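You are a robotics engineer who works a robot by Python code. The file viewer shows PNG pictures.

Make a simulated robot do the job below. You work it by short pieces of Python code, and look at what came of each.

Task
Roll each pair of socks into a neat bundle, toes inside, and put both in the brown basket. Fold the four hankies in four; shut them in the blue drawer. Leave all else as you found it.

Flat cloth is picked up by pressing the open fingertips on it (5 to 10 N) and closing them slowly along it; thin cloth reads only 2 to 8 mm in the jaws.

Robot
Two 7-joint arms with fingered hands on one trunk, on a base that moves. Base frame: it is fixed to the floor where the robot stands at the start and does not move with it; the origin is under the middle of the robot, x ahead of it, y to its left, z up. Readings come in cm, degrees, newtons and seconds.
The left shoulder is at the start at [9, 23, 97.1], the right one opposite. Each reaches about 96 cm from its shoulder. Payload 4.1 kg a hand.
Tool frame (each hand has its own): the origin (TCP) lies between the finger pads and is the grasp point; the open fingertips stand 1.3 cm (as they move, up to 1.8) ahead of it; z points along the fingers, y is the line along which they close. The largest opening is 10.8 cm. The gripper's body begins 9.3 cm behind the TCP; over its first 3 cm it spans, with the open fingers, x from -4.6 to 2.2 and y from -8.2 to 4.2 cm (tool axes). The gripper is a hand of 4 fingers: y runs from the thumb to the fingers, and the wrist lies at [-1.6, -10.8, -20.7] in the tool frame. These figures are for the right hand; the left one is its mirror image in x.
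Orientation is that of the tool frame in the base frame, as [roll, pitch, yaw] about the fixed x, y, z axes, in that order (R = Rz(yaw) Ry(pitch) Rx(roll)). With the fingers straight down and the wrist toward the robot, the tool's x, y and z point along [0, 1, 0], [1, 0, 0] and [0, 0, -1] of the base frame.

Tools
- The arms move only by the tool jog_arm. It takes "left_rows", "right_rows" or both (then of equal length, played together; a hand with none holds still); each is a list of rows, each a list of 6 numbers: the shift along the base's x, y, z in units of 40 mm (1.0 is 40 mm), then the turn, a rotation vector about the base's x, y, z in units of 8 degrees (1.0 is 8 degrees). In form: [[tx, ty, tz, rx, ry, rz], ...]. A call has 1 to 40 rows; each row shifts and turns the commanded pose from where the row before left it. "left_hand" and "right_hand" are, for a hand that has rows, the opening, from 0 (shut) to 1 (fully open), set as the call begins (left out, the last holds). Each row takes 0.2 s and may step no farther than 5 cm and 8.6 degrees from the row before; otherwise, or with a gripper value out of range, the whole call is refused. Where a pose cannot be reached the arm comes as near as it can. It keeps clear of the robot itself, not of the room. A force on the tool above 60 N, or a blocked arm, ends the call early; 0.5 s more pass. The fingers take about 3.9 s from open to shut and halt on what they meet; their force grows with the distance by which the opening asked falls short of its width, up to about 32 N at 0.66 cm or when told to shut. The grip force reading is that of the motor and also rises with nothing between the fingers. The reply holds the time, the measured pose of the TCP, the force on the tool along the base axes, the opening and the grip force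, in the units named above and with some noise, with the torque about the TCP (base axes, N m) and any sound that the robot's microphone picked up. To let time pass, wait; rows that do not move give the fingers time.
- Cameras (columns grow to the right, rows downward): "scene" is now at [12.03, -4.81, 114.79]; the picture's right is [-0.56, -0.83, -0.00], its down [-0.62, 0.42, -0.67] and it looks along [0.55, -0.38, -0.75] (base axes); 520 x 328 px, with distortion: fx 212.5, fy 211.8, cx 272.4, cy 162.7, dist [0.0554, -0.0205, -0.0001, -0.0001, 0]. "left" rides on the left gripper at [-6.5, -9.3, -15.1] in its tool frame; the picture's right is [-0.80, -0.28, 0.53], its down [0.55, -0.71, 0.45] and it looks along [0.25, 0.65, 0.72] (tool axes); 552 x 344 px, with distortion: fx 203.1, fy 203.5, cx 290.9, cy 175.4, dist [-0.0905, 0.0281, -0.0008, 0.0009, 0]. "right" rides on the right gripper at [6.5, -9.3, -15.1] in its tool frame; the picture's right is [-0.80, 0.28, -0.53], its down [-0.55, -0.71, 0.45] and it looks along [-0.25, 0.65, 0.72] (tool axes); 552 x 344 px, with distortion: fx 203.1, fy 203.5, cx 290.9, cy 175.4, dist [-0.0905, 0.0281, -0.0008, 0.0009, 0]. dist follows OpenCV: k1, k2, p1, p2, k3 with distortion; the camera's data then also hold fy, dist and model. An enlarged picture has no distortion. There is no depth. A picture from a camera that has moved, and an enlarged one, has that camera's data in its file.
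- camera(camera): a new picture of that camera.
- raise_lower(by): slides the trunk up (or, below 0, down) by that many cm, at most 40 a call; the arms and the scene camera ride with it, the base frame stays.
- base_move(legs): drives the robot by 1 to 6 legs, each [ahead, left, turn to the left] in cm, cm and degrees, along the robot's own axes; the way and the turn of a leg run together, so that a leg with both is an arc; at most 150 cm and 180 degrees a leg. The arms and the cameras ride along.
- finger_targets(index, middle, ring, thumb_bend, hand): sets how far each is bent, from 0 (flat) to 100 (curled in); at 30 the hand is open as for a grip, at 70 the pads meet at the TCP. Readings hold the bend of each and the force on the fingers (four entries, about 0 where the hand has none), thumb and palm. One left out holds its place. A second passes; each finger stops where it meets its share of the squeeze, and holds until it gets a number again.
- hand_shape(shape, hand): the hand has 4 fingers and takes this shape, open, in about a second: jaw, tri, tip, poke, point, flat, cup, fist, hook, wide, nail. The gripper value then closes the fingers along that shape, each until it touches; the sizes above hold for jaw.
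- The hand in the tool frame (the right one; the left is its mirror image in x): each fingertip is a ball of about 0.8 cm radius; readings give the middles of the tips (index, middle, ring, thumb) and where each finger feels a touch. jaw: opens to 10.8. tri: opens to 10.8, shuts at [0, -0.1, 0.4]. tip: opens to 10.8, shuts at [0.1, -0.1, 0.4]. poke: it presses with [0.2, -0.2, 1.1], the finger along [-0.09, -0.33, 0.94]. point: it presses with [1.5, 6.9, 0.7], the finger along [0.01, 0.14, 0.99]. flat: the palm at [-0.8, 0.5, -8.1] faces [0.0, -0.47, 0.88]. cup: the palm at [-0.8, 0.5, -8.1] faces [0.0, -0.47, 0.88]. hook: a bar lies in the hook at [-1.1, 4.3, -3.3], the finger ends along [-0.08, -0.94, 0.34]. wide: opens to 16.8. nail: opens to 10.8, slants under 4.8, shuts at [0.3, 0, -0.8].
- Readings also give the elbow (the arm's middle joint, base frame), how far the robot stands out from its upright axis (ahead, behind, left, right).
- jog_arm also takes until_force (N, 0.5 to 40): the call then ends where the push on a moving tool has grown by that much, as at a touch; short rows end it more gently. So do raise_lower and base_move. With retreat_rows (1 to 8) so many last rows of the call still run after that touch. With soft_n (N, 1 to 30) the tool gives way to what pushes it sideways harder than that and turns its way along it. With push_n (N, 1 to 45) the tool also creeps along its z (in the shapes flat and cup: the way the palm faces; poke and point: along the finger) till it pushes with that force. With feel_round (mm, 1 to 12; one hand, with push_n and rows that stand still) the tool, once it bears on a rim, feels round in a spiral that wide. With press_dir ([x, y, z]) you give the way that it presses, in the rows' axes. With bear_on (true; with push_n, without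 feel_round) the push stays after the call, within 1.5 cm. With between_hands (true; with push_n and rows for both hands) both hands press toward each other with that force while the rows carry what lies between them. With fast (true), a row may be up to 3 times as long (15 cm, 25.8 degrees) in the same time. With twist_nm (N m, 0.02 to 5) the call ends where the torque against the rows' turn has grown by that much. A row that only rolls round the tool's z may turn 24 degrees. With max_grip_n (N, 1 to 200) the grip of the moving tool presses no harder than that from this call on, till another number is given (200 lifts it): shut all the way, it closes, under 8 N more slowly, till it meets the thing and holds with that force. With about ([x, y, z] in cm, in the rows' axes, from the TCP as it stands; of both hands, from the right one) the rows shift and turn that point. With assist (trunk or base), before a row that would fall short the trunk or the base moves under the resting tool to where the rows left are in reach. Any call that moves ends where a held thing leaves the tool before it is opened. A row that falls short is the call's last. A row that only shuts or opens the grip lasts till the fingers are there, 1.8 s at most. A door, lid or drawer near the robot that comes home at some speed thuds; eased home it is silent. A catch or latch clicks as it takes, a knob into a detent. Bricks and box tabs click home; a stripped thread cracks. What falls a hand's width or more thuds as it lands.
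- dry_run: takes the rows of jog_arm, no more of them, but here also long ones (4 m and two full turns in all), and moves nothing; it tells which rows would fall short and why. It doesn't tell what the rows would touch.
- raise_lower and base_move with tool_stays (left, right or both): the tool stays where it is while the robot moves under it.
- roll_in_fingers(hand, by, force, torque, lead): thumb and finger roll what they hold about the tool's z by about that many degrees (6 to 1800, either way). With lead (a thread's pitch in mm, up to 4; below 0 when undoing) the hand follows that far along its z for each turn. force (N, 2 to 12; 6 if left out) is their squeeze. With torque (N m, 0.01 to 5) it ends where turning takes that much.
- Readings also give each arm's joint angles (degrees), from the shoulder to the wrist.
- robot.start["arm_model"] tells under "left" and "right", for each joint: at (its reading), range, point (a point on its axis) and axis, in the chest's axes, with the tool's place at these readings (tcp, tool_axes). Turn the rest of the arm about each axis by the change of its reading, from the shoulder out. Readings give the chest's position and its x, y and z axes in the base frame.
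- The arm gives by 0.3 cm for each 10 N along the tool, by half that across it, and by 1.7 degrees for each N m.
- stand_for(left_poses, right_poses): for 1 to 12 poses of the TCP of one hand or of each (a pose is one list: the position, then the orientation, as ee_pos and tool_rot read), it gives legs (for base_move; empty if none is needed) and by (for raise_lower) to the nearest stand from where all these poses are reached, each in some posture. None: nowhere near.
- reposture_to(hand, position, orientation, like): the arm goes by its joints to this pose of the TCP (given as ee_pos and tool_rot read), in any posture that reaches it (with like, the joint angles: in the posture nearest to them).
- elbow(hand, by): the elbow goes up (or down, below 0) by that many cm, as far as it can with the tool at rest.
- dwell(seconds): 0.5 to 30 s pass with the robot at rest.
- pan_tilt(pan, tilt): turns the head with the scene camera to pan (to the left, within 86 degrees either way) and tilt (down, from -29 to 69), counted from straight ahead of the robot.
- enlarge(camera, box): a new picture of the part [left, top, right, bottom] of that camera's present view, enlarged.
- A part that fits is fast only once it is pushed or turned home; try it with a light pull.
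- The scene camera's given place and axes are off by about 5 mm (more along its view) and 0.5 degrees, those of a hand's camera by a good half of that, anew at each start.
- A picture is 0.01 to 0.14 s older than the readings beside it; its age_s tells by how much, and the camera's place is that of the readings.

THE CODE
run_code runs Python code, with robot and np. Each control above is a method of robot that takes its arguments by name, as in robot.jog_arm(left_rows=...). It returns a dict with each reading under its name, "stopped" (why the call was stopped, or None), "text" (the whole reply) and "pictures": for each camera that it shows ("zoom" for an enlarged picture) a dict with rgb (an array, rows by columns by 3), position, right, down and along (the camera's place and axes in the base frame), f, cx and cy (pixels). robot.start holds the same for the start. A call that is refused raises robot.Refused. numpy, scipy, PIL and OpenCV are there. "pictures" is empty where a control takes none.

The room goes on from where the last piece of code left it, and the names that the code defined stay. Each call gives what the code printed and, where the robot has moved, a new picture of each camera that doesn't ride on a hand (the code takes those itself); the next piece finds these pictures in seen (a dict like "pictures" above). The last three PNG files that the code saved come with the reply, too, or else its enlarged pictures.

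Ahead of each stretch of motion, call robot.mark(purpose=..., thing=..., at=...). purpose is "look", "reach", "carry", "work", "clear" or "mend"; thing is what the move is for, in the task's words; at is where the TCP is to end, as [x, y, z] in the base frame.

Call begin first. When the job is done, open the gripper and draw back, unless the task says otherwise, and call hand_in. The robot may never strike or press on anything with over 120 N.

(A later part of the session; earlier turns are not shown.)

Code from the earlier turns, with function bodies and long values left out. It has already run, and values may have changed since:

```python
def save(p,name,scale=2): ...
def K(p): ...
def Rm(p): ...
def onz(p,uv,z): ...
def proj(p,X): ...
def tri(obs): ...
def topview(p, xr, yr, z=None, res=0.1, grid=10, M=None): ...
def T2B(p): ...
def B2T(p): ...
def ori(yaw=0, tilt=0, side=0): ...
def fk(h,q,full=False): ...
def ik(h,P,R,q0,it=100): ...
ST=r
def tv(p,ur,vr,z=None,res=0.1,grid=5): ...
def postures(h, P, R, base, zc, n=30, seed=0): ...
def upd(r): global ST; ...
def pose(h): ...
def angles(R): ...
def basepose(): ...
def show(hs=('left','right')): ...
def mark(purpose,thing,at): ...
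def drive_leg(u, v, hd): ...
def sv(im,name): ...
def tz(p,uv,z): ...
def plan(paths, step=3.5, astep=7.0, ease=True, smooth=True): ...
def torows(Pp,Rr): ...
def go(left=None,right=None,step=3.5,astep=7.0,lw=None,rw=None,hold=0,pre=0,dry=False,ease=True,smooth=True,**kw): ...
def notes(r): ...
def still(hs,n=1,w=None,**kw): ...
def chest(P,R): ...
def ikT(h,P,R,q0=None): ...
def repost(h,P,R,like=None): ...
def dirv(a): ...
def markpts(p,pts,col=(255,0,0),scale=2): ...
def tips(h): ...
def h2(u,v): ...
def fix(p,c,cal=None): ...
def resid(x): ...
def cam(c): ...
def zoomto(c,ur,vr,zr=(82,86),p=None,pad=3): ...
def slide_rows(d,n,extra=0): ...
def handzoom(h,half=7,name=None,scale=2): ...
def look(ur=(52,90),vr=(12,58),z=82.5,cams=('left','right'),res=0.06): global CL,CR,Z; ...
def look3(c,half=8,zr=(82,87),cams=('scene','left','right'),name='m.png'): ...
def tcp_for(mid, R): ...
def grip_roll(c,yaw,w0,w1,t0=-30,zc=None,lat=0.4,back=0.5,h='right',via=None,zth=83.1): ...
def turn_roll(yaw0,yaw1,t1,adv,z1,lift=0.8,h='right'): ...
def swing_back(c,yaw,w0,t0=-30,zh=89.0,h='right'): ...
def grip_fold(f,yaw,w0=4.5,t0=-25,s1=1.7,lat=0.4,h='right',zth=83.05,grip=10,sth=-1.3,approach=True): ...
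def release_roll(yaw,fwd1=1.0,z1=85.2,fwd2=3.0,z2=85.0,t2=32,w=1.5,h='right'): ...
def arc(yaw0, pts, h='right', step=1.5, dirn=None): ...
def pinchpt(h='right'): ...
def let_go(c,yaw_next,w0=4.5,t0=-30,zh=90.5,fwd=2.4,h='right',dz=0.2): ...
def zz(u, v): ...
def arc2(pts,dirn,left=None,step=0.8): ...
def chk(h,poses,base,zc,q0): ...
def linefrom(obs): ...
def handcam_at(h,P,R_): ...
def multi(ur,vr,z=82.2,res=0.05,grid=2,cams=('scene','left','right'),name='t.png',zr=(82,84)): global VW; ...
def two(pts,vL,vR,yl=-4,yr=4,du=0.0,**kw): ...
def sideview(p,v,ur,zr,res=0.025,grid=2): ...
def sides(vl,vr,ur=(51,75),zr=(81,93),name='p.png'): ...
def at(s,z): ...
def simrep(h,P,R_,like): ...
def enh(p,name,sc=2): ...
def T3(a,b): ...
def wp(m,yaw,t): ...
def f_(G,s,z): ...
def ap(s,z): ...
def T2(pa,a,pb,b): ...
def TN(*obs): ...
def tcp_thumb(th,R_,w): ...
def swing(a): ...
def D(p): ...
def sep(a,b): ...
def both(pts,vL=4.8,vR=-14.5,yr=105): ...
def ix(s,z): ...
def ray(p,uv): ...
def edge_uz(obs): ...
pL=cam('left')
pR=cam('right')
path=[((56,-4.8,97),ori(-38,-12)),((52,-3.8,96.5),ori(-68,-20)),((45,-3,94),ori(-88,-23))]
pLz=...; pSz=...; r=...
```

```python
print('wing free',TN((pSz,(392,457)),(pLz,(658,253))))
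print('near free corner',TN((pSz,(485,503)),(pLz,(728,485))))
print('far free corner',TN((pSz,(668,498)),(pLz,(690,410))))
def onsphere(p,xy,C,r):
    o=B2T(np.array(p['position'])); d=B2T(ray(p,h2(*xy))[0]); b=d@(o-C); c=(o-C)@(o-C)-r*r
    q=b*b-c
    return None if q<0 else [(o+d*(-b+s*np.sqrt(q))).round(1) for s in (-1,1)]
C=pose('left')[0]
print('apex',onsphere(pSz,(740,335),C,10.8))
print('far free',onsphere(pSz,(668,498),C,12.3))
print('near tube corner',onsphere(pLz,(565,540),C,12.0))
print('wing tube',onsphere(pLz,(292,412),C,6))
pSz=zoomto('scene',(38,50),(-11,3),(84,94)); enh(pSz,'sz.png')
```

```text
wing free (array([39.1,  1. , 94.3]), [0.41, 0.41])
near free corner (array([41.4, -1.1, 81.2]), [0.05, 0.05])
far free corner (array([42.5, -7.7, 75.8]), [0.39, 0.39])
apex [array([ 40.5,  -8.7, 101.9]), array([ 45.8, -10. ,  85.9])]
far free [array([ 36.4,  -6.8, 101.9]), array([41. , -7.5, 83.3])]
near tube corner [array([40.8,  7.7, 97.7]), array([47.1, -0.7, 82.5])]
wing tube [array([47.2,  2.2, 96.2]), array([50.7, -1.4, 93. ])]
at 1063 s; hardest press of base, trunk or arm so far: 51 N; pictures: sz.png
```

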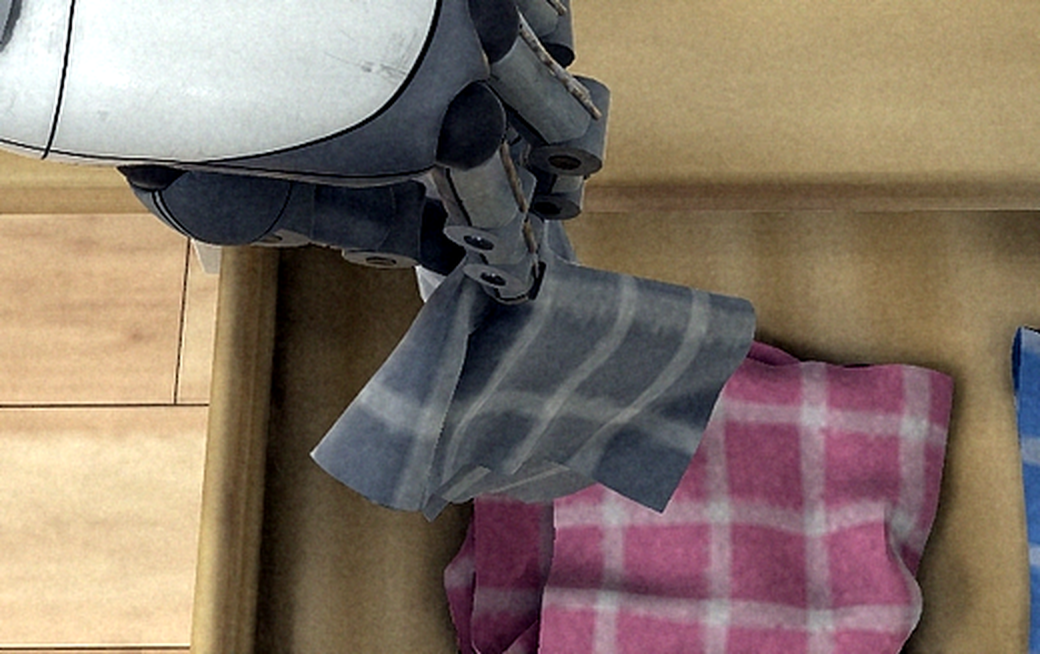

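```python
U=28.8
pa=[((38,6,92.5),ori(-88,-25)),((31,14,88),ori(-89,-22)),((U,15.5,82.5),ori(-90,-17))]
pb=[((U,11,79.8),ori(-90,-11)),((U,5,78.9),ori(-90,-4)),((U,0,76.8),ori(-90,1))]
pc=[((U,-5,73.3),ori(-90,5)),((U,-10,71.3),ori(-90,6)),((U,-14.3,70.4),ori(-90,4))]
r=go(left=pa+pb+pc,dry=True)
# where the drawer stands now
pD=cam('left')
sv(tv(pD,(12,56),(-44,12),z=76,res=0.08,grid=2),'t.png')
```

```text
19 rows; every row is in reach
left fingertips at the last pose, as now bent (base frame): [[22.9, -21.5, 70.0], [24.7, -22.1, 69.7], [26.5, -22.3, 70.4], [24.2, -20.3, 70.1]]
at 1063 s; hardest press of base, trunk or arm so far: 51 N; pictures: scene, t.png
```

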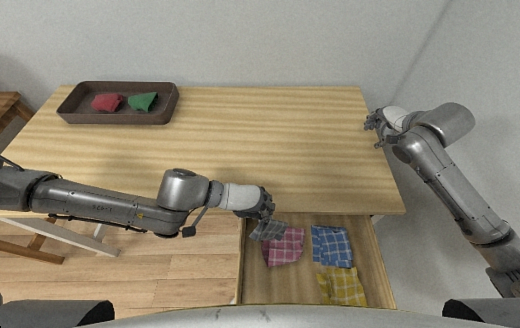

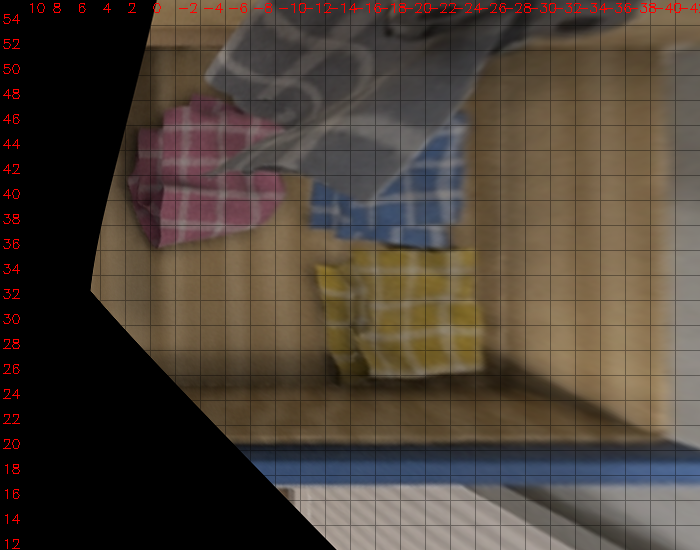

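```python
chk('left',pa+pb+pc,basepose(),132.3,ST['left_joint angles'])
r=go(left=pa+pb[:2],step=1.5,astep=4.5)
show(['left'])
pL=cam('left'); save(pL,'l.png',2)
pLz=zoomto('left',(21,37),(2,18),(70,80)); enh(pLz,'lz.png')
```

```text
l [38.   6.  92.5] [-88. -25.   0.] q [ 30.  74. -95. 135.  -7.   1.  34.] e 0.0 elb [ 31.  54. 122.] wr [ 39.  25. 107.]
l [31 14 88] [-89. -22.   0.] q [ 13.  82. -90. 131. -11.  10.  25.] e 0.0 elb [ 23.  56. 124.] wr [ 32.  32. 103.]
l [28.8 15.5 82.5] [-90. -17.  -0.] q [ 11.  78. -92. 126. -13.   7.  22.] e 0.0 elb [ 22.  56. 122.] wr [30. 32. 99.]
l [28.8 11.  79.8] [-90. -11.   0.] q [  18.   69. -101.  127.  -15.   -9.   27.] e 0.0 elb [ 26.  53. 117.] wr [30. 26. 98.]
l [28.8  5.  78.9] [-90.  -4.   0.] q [  26.   57. -109.  130.  -11.  -30.   29.] e 0.0 elb [ 32.  48. 112.] wr [30. 17. 99.]
l [28.8  0.  76.8] [-90.   1.   0.] q [  29.   45. -111.  127.   -6.  -43.   31.] e 0.0 elb [ 35.  42. 107.] wr [30. 10. 98.]
l [28.8 -5.  73.3] [-90.   5.   0.] q [  30.   33. -111.  119.   -1.  -49.   32.] e 0.0 elb [ 37.  36. 103.] wr [30.  4. 95.]
l [ 28.8 -10.   71.3] [-90.   6.   0.] q [  30.   25. -110.  112.    2.  -51.   32.] e 0.0 elb [ 37.  31. 101.] wr [30. -1. 93.]
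l [ 28.8 -14.3  70.4] [-90.   4.   0.] q [  29.   19. -109.  107.    3.  -49.   32.] e 0.0 elb [ 37.  27. 100.] wr [30. -5. 92.]
  >> left joints allow a turn about the tool's z of: [130.0, -120.0]
  >> hardest press of base, trunk or arm so far: 51 N
  >> stops so far: 1
left pos [28.74  4.98 78.95] ypr [-90.2  -4.2  -0.1] F [-1.6 -1.6 -0.2] w 0.0 gf 10.4 ff [0.1, 0.0, 0.0, 0.0, 0.1, 0.0] q [  25.   57. -108.  130.  -10.  -30.   27.] elb [ 31.  48. 112.]
t 1069.6 base [11.   -5.09 -0.3 ] chest z 132.31
at 1071 s; hardest press of base, trunk or arm so far: 51 N; pictures: scene, l.png, lz.png
```

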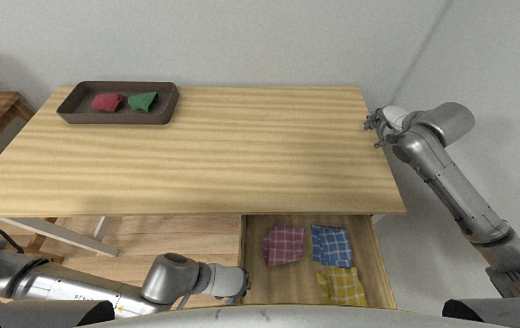

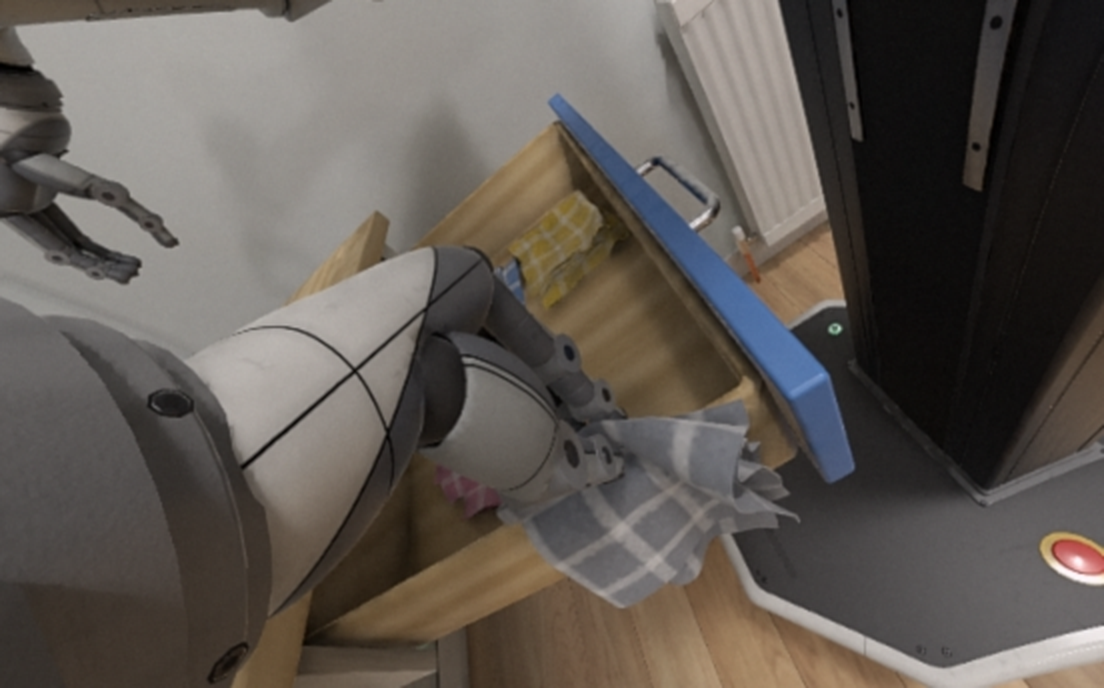

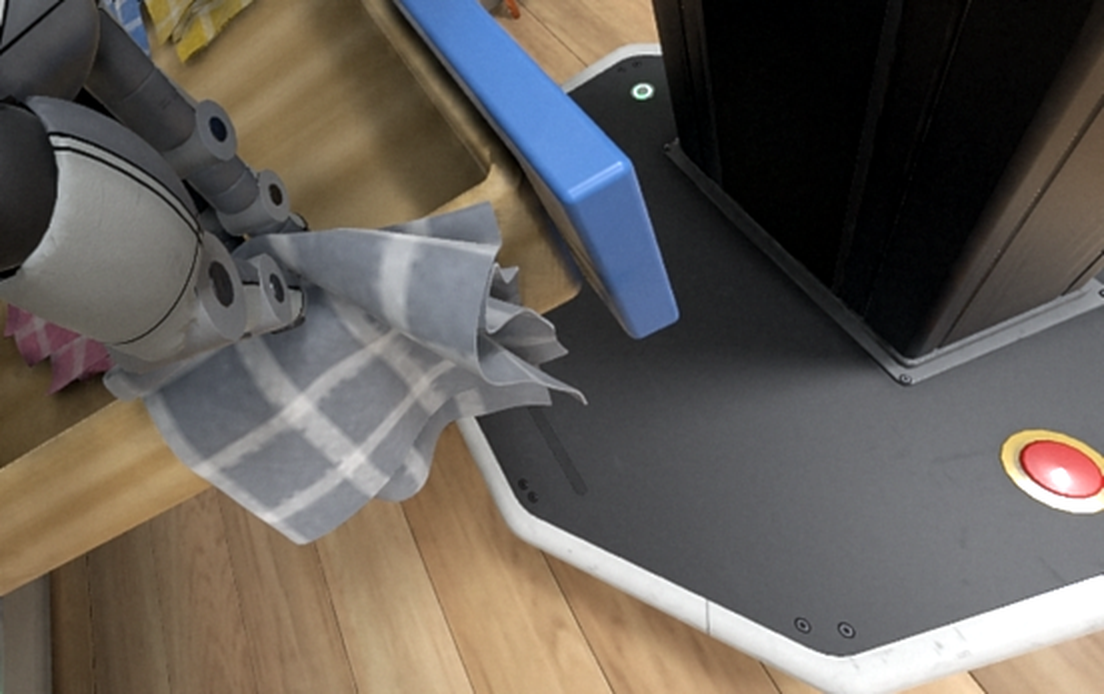

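```python
r=go(left=[((U,1,77.6),ori(-90,1)),((U,-2,76.0),ori(-90,4))],step=1.0,astep=4)
show(['left'])
pLz=zoomto('left',(21,37),(-4,11),(72,79)); enh(pLz,'lz.png')
pSz=zoomto('scene',(21,40),(-8,14),(72,79)); enh(pSz,'sz.png')
```

```text
>> left joints allow a turn about the tool's z of: [80.0, -110.0]
  >> hardest press of base, trunk or arm so far: 51 N
  >> stops so far: 1
left pos [28.87 -2.03 75.91] ypr [-89.8   3.9  -0.1] F [-0.1  0.8 -0.3] w 0.0 gf 10.3 ff [0.0, 0.0, 0.0, 0.0, 0.0, 0.0] q [  28.   40. -109.  126.   -2.  -49.   28.] elb [ 35.  40. 105.]
t 1072.9 base [11.   -5.09 -0.3 ] chest z 132.31
at 1074 s; hardest press of base, trunk or arm so far: 51 N; pictures: scene, lz.png, sz.png
```

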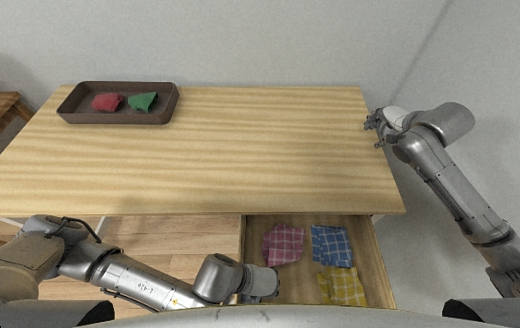

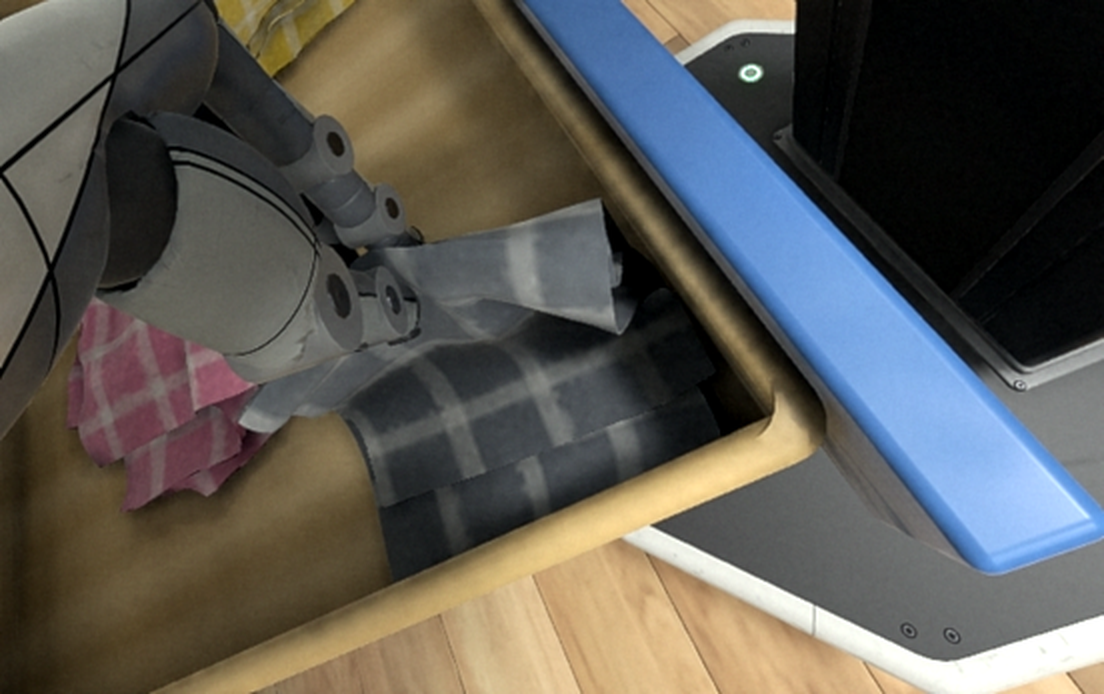

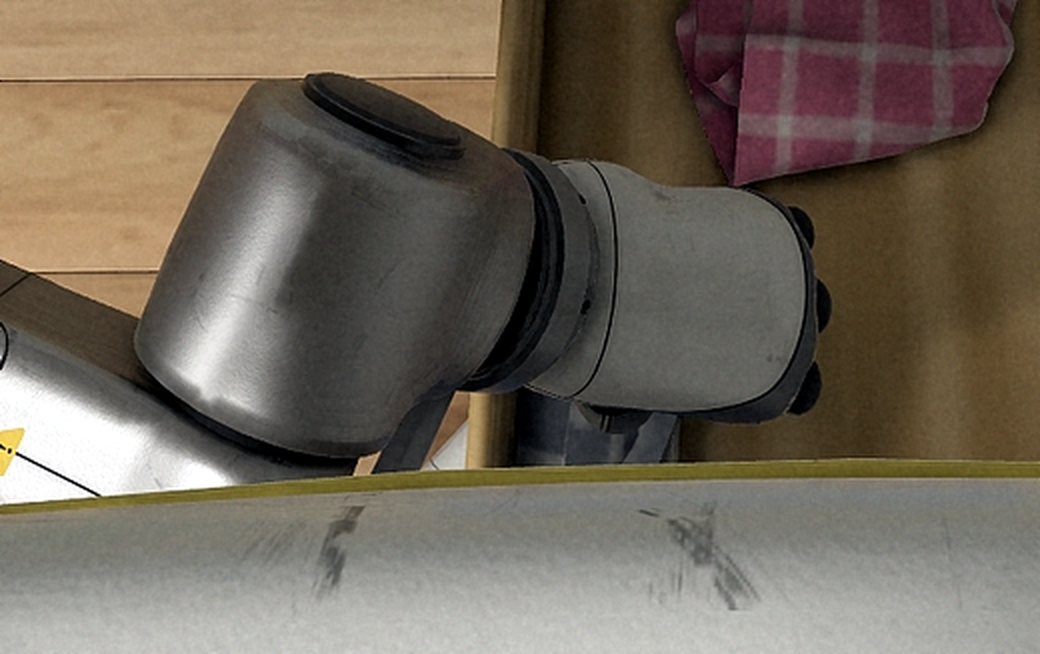

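```python
r=go(left=[((U+0.2,-6,73.3),ori(-90,8)),((U+0.3,-10,71.2),ori(-90,11)),((U+0.3,-13.2,70.2),ori(-90,12))],step=1.0,astep=4)
show(['left']); print(tips('left').round(1))
pLz=zoomto('left',(20,38),(-17,2),(67,72)); enh(pLz,'lz.png')
sv(tv(pLz,(18,40),(-20,4),z=68.2,res=0.035,grid=2),'t.png')
```

```text
>> left joints allow a turn about the tool's z of: [100.0, -110.0]
  >> hardest press of base, trunk or arm so far: 51 N
  >> stops so far: 1
left pos [ 29.06 -13.19  70.21] ypr [-90.1  12.1  -0.1] F [-1.1  0.7 -0.9] w 0.0 gf 9.2 ff [0.1, 0.0, 0.0, 0.1, 0.0, 0.1] q [  30.   17. -108.  108.    9.  -58.   29.] elb [ 37.  26. 100.]
t 1077.0 base [11.   -5.09 -0.3 ] chest z 132.4
[[ 27.9 -13.3  69.8]
 [ 30.  -13.4  69.6]
 [ 31.8 -13.2  70.2]
 [ 29.1 -11.9  70.1]]
at 1077 s; hardest press of base, trunk or arm so far: 51 N; pictures: scene, lz.png, t.png
```

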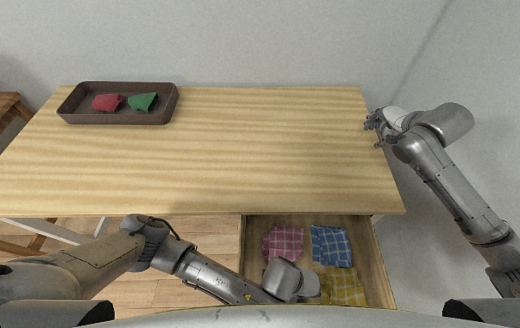

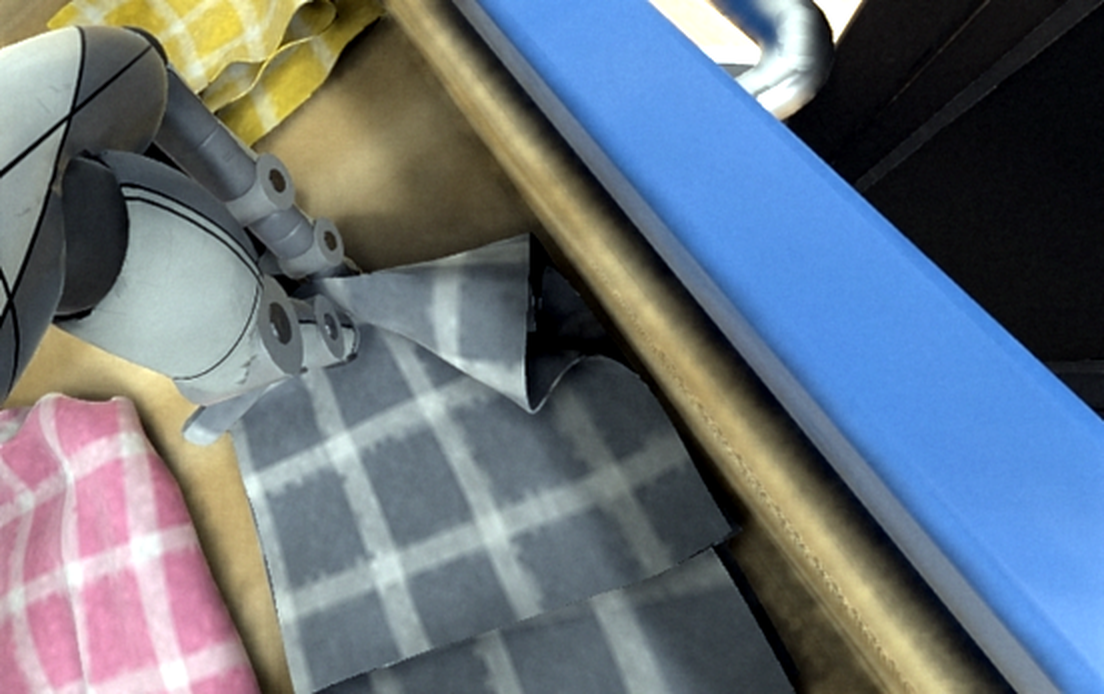

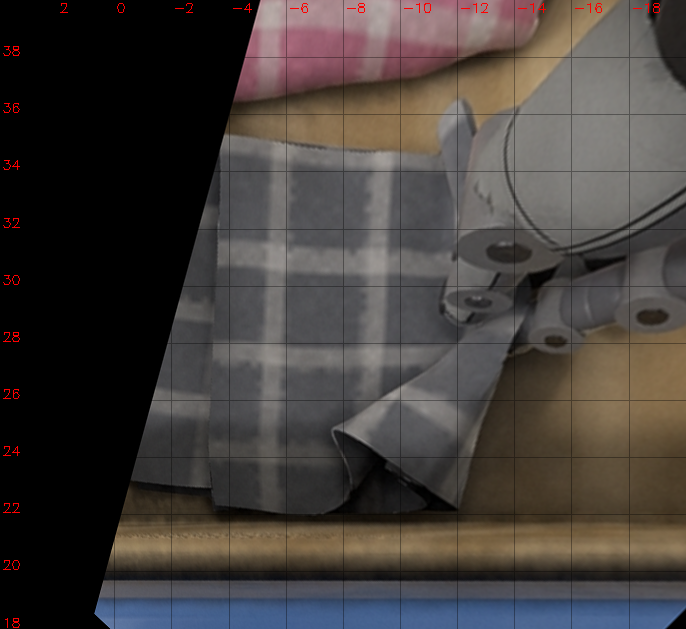

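```python
pL=cam('left'); save(pL,'l.png',2)
pLz=zoomto('left',(20,38),(-17,6),(67,72)); enh(pLz,'lz.png')
sv(tv(pL,(18,40),(-20,8),z=68.0,res=0.035,grid=2),'t.png')
```

```text
at 1077 s; hardest press of base, trunk or arm so far: 51 N; pictures: l.png, lz.png, t.png
```

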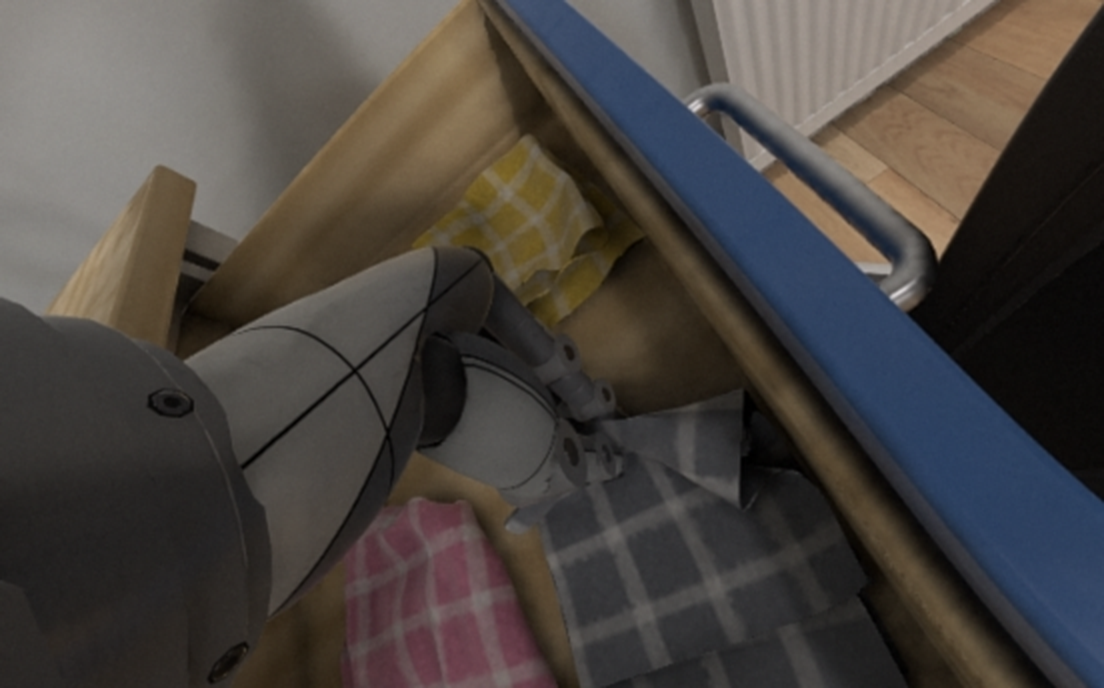

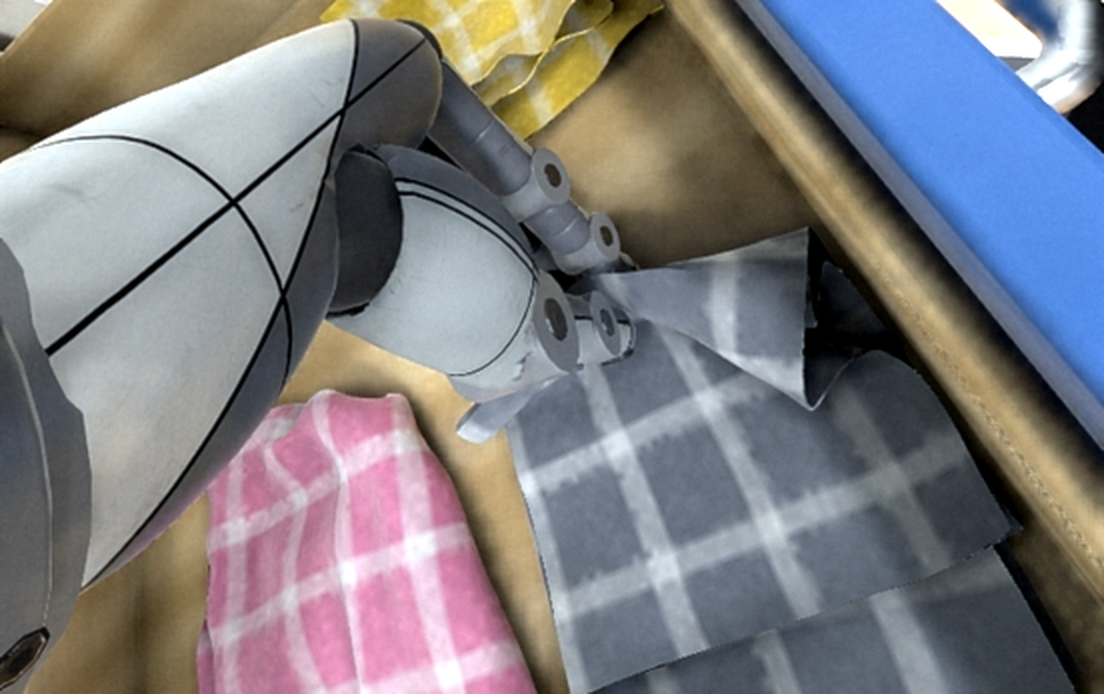

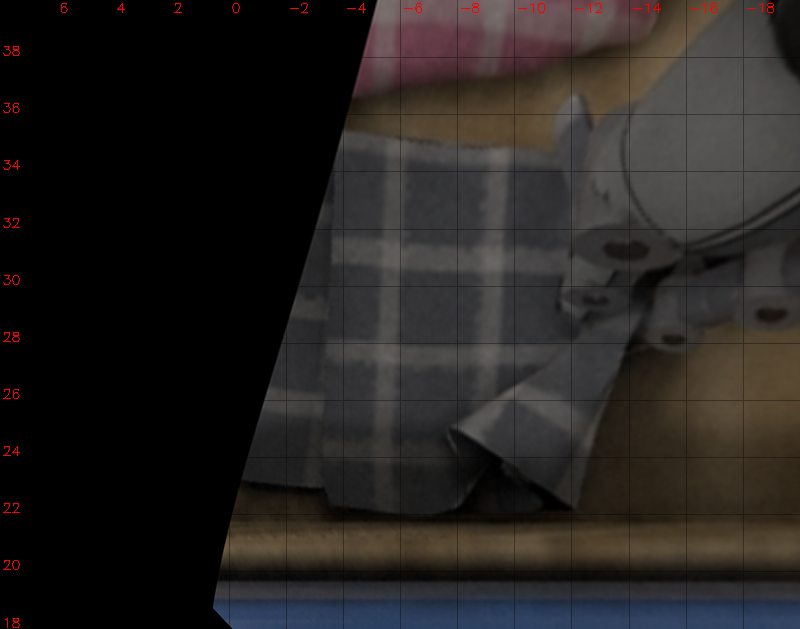

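```python
r=go(left=[((29.2,-13.8,69.7),ori(-90,8))],step=0.6,astep=3)
mark('clear','grey hanky',(29.2,-15.4,70))
r=go(left=[((29.2,-15.3,70.0),ori(-90,-4))],step=0.35,astep=3,lw=2.8,ease=False,hold=1)
show(['left']); print(tips('left').round(1))
pLz=zoomto('left',(20,38),(-19,0),(67,72)); enh(pLz,'lz.png')
sv(tv(pLz,(18,40),(-22,4),z=68.4,res=0.035,grid=2),'t.png')
```

```text
>> left joints allow a turn about the tool's z of: [60.0, -110.0]
  >> hardest press of base, trunk or arm so far: 51 N
  >> stops so far: 1
  >> left joints allow a turn about the tool's z of: [70.0, -70.0]
  >> hardest press of base, trunk or arm so far: 51 N
  >> stops so far: 1
left pos [ 29.11 -15.24  70.03] ypr [-90.1  -3.7  -0.2] F [-0.4 -0.  -1.3] w 2.75 gf 0.0 ff [0.0, 0.0, 0.1, 0.1, 0.0, 0.1] q [  24.   22. -105.  104.   -2.  -38.   29.] elb [34. 29. 99.]
t 1079.3 base [11.   -5.09 -0.3 ] chest z 132.34
[[ 28.3 -17.5  69.8]
 [ 30.1 -17.5  69.7]
 [ 31.8 -17.5  70.1]
 [ 29.2 -13.1  69.6]]
at 1079 s; hardest press of base, trunk or arm so far: 51 N; pictures: scene, lz.png, t.png
```

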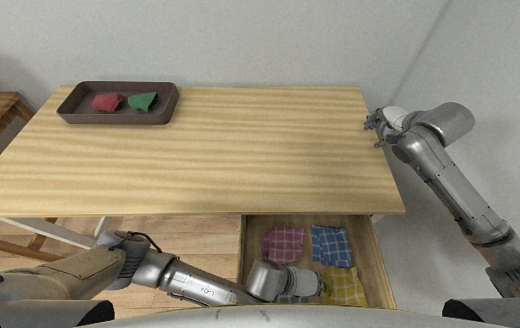

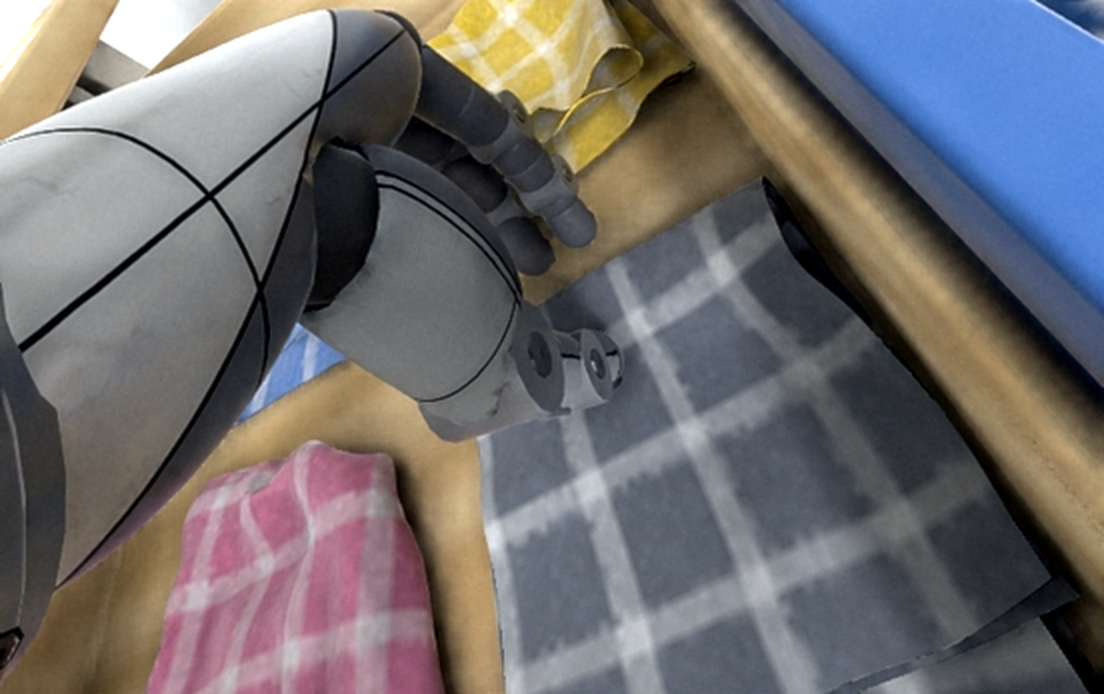

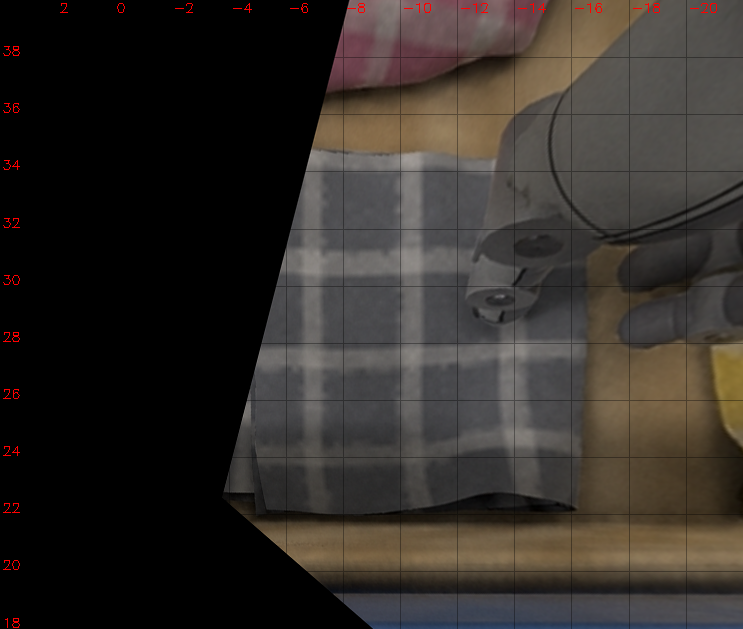

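```python
mark('clear','grey hanky',(33,4,86))
r=go(left=[((29.3,-15,74),ori(-90,-6)),((30.5,-9,81.5),ori(-88,-14)),((33,4,86),ori(-84,-22))],step=2.5,astep=5)
show(['left'])
pLz=zoomto('left',(20,53),(-38,5),(67,71)); enh(pLz,'lz.png')
pSz=zoomto('scene',(24,54),(-40,7),(67,71)); enh(pSz,'sz.png')
sv(np.hstack([tv(pLz,(18,56),(-40,6),z=68.2,res=0.055,grid=2),tv(pSz,(18,56),(-40,6),z=68.2,res=0.055,grid=2)]),'t.png')
```

```text
>> left joints allow a turn about the tool's z of: [140.0, -110.0]
  >> hardest press of base, trunk or arm so far: 51 N
  >> stops so far: 1
left pos [33.04  3.95 85.99] ypr [-83.8 -22.1  -0. ] F [-2.3 -1.6 -1.5] w 2.75 gf 0.1 ff [0.1, 0.0, 0.0, 0.0, 0.0, 0.0] q [ 14.  65. -90. 132. -14.  -8.  30.] elb [ 25.  52. 114.]
t 1083.1 base [11.   -5.09 -0.3 ] chest z 132.33
at 1083 s; hardest press of base, trunk or arm so far: 51 N; pictures: scene, lz.png, sz.png, t.png
```

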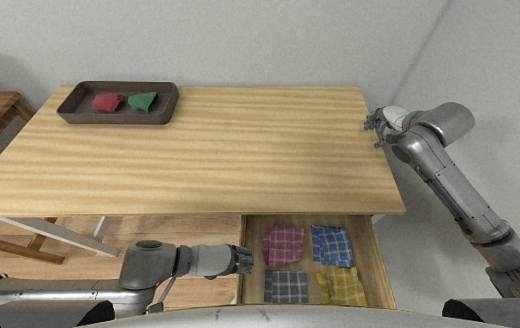

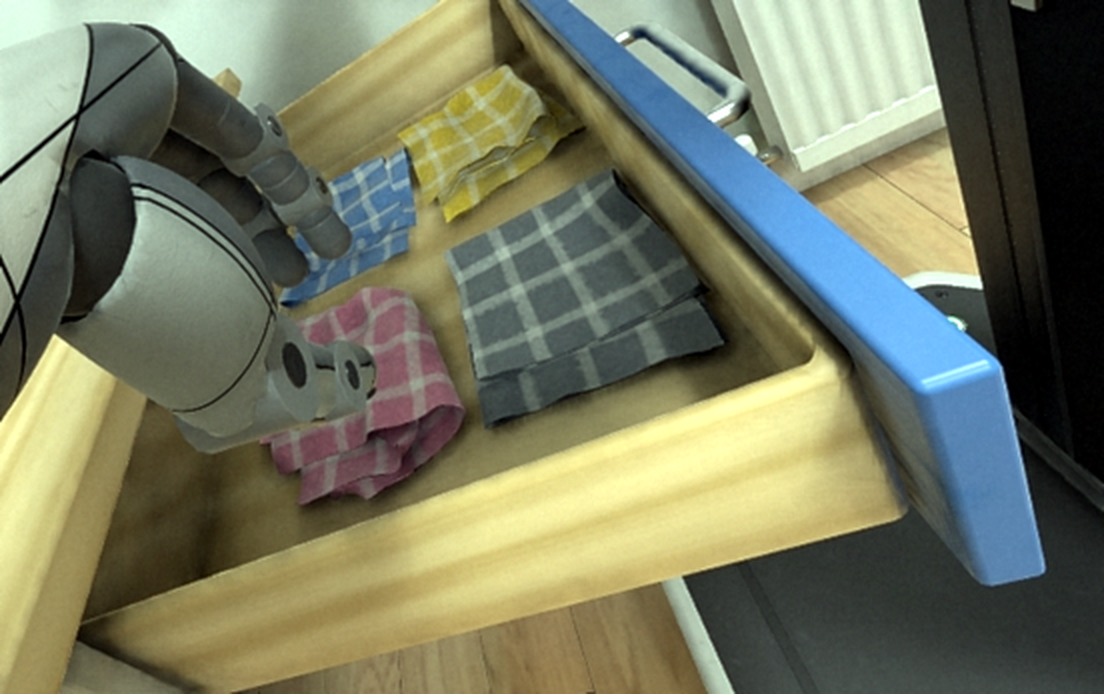

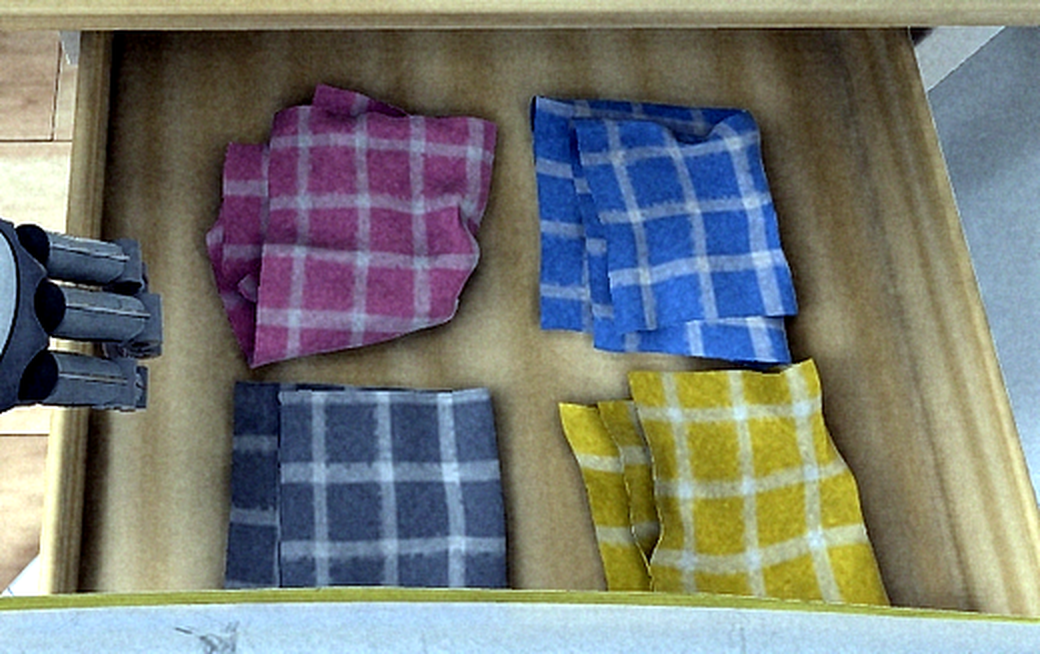

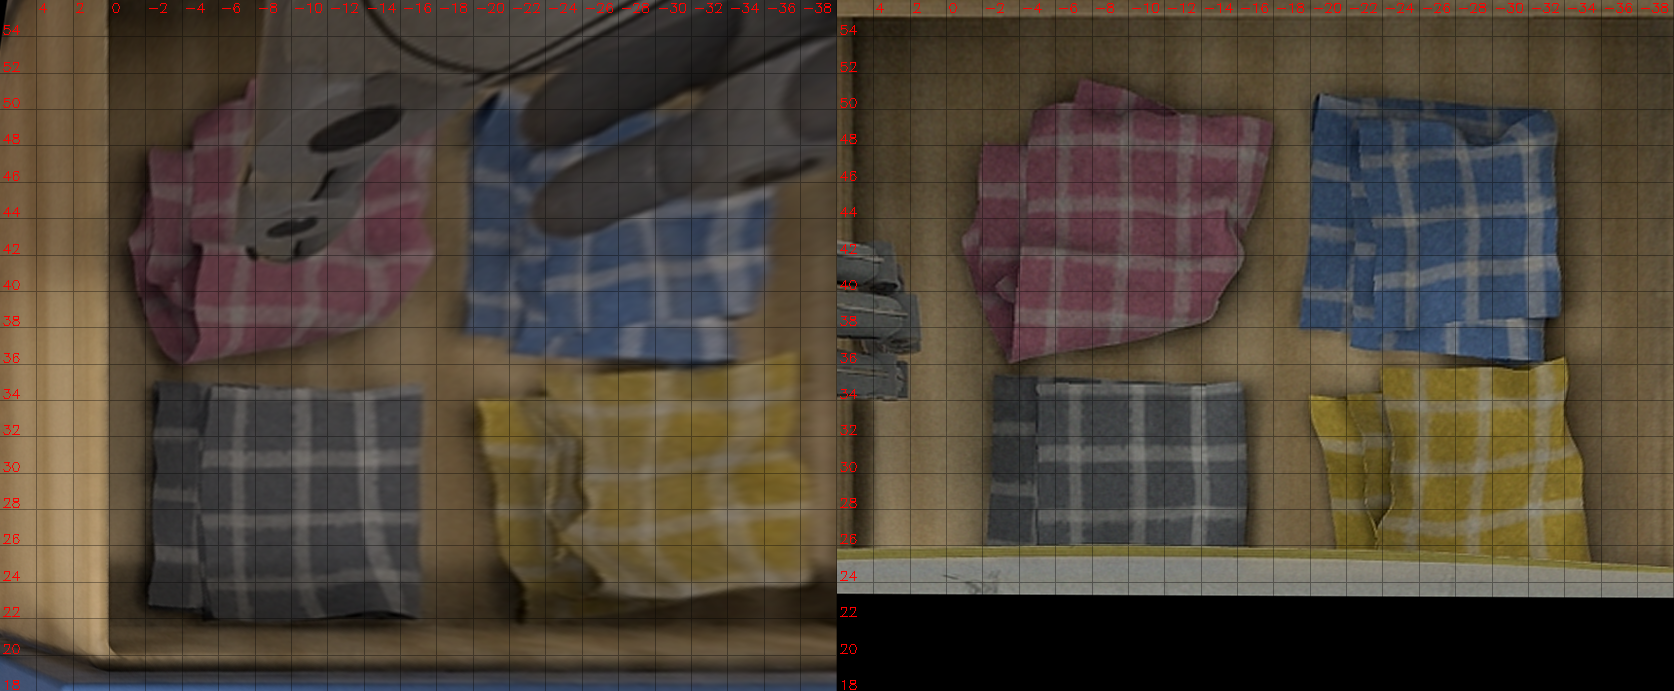

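```python
import time
pLz=zoomto('left',(35,53),(-18,1),(67,71)); enh(pLz,'lz.png')
pSz=zoomto('scene',(35,53),(-19,1),(67.5,70)); enh(pSz,'sz.png')
sv(tv(pSz,(34,54),(-20,2),z=68.4,res=0.025,grid=2),'t.png')
```

```text
at 1083 s; hardest press of base, trunk or arm so far: 51 N; pictures: lz.png, sz.png, t.png
```

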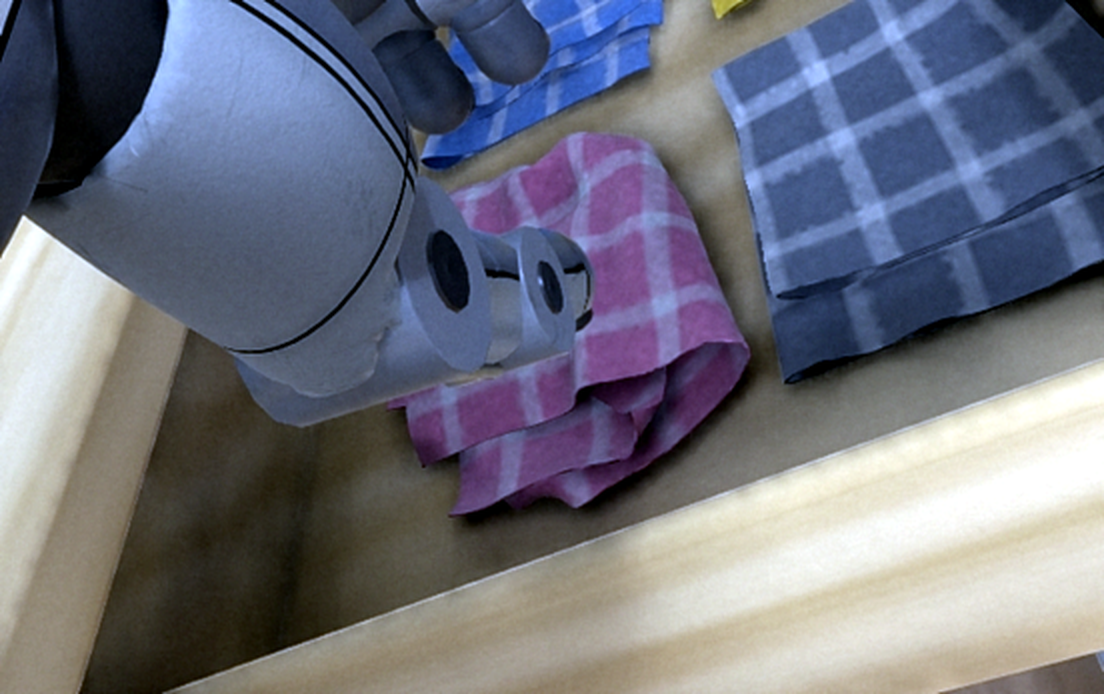

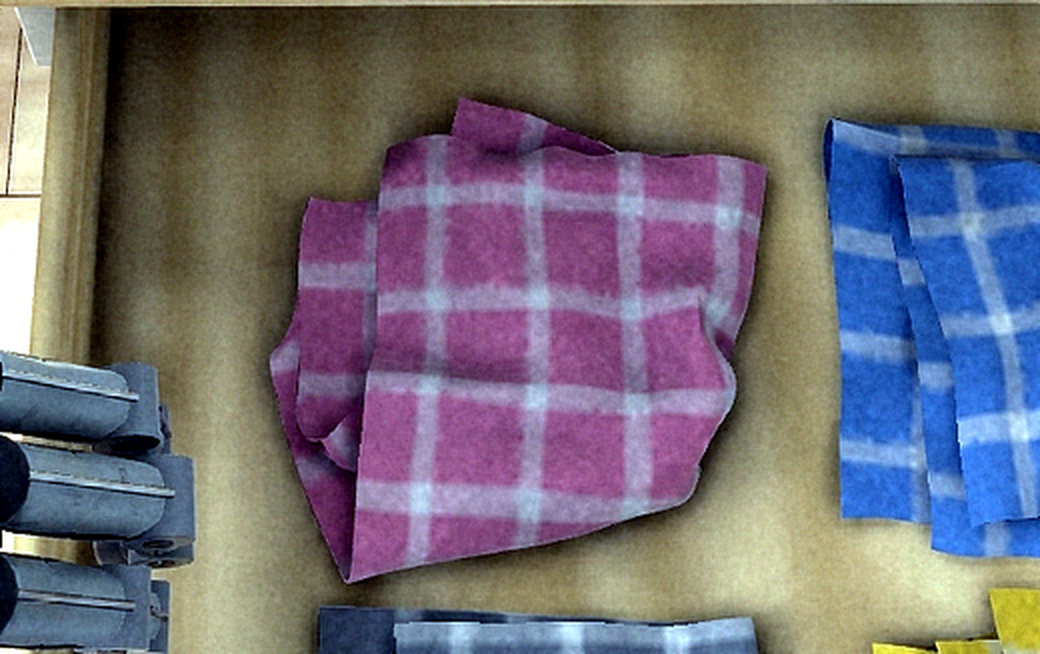

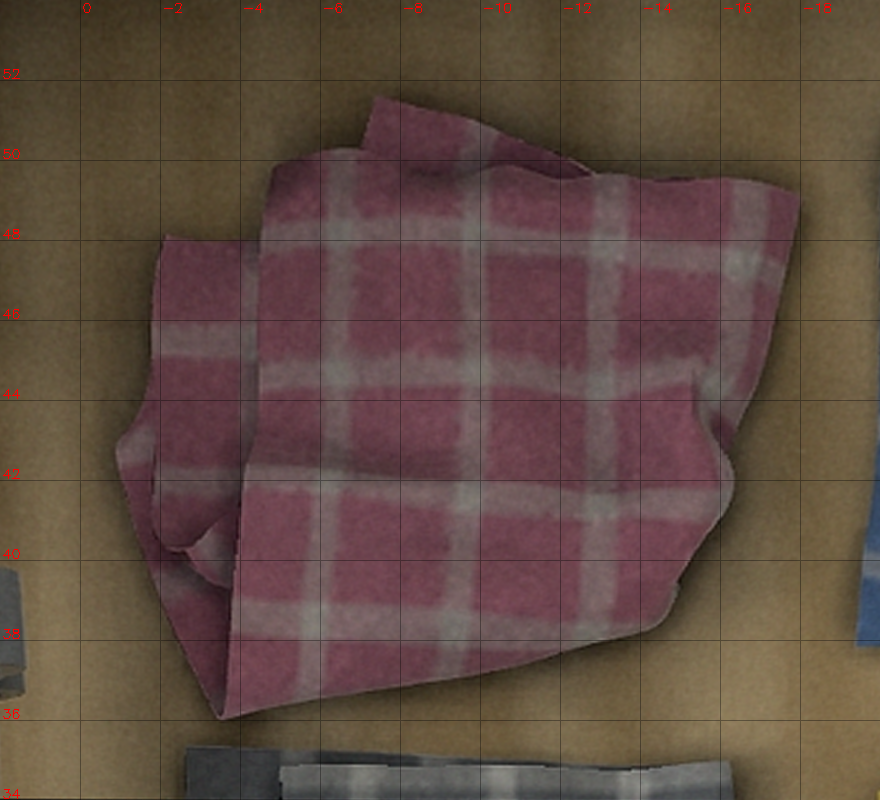

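```python
PR,RR=pose('right')
from PIL import Image, ImageDraw
def handview(c,h,name):
    P,R_=pose(h)
    p0=cam(c)
    pts=np.array([P+R_@np.array([x,y,z]) for x in (-4,3) for y in (-8,9) for z in (-15,2)])
    uv=proj(p0,T2B(pts)); print(c,uv.min(0),uv.max(0))
    H,W=p0['rgb'].shape[:2]
    b=[int(max(0,uv[:,0].min())),int(max(0,uv[:,1].min())),int(min(W,uv[:,0].max())),int(min(H,uv[:,1].max()))]
    p=fix(robot.enlarge(camera=c,box=b)['pictures']['zoom'],c)
    im=Image.fromarray(p['rgb']).resize((p['rgb'].shape[1]*2,p['rgb'].shape[0]*2),Image.BICUBIC); d=ImageDraw.Draw(im)
    x=0.9 if h=='right' else -0.9
    for y in (0,2,4,6,8):
        q=proj(p,T2B(np.array([P+R_@np.array([x,y,z]) for z in (1,-14)])))*2+0.5
        d.line([tuple(q[0]),tuple(q[1])],fill=(255,0,0)); d.text(tuple(q[0]),str(y),fill=(255,0,0))
    for z in (0,-3,-6,-9,-12):
        q=proj(p,T2B(np.array([P+R_@np.array([x,y,z]) for y in (0,8)])))*2+0.5
        d.line([tuple(q[0]),tuple(q[1])],fill=(0,0,255)); d.text(tuple(q[1]),str(z),fill=(0,0,255))
    im.save(name)
handview('left','right','h1.png')
handview('scene','left','h2.png')
print(B2T(np.array(cam('scene')['position'])))
```

```text
left [108.93  86.63] [203.51 169.55]
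scene [171.53 239.38] [274.25 291.36]
[ 23.95  -4.83 150.7 ]
at 1083 s; hardest press of base, trunk or arm so far: 51 N; pictures: h1.png, h2.png
```

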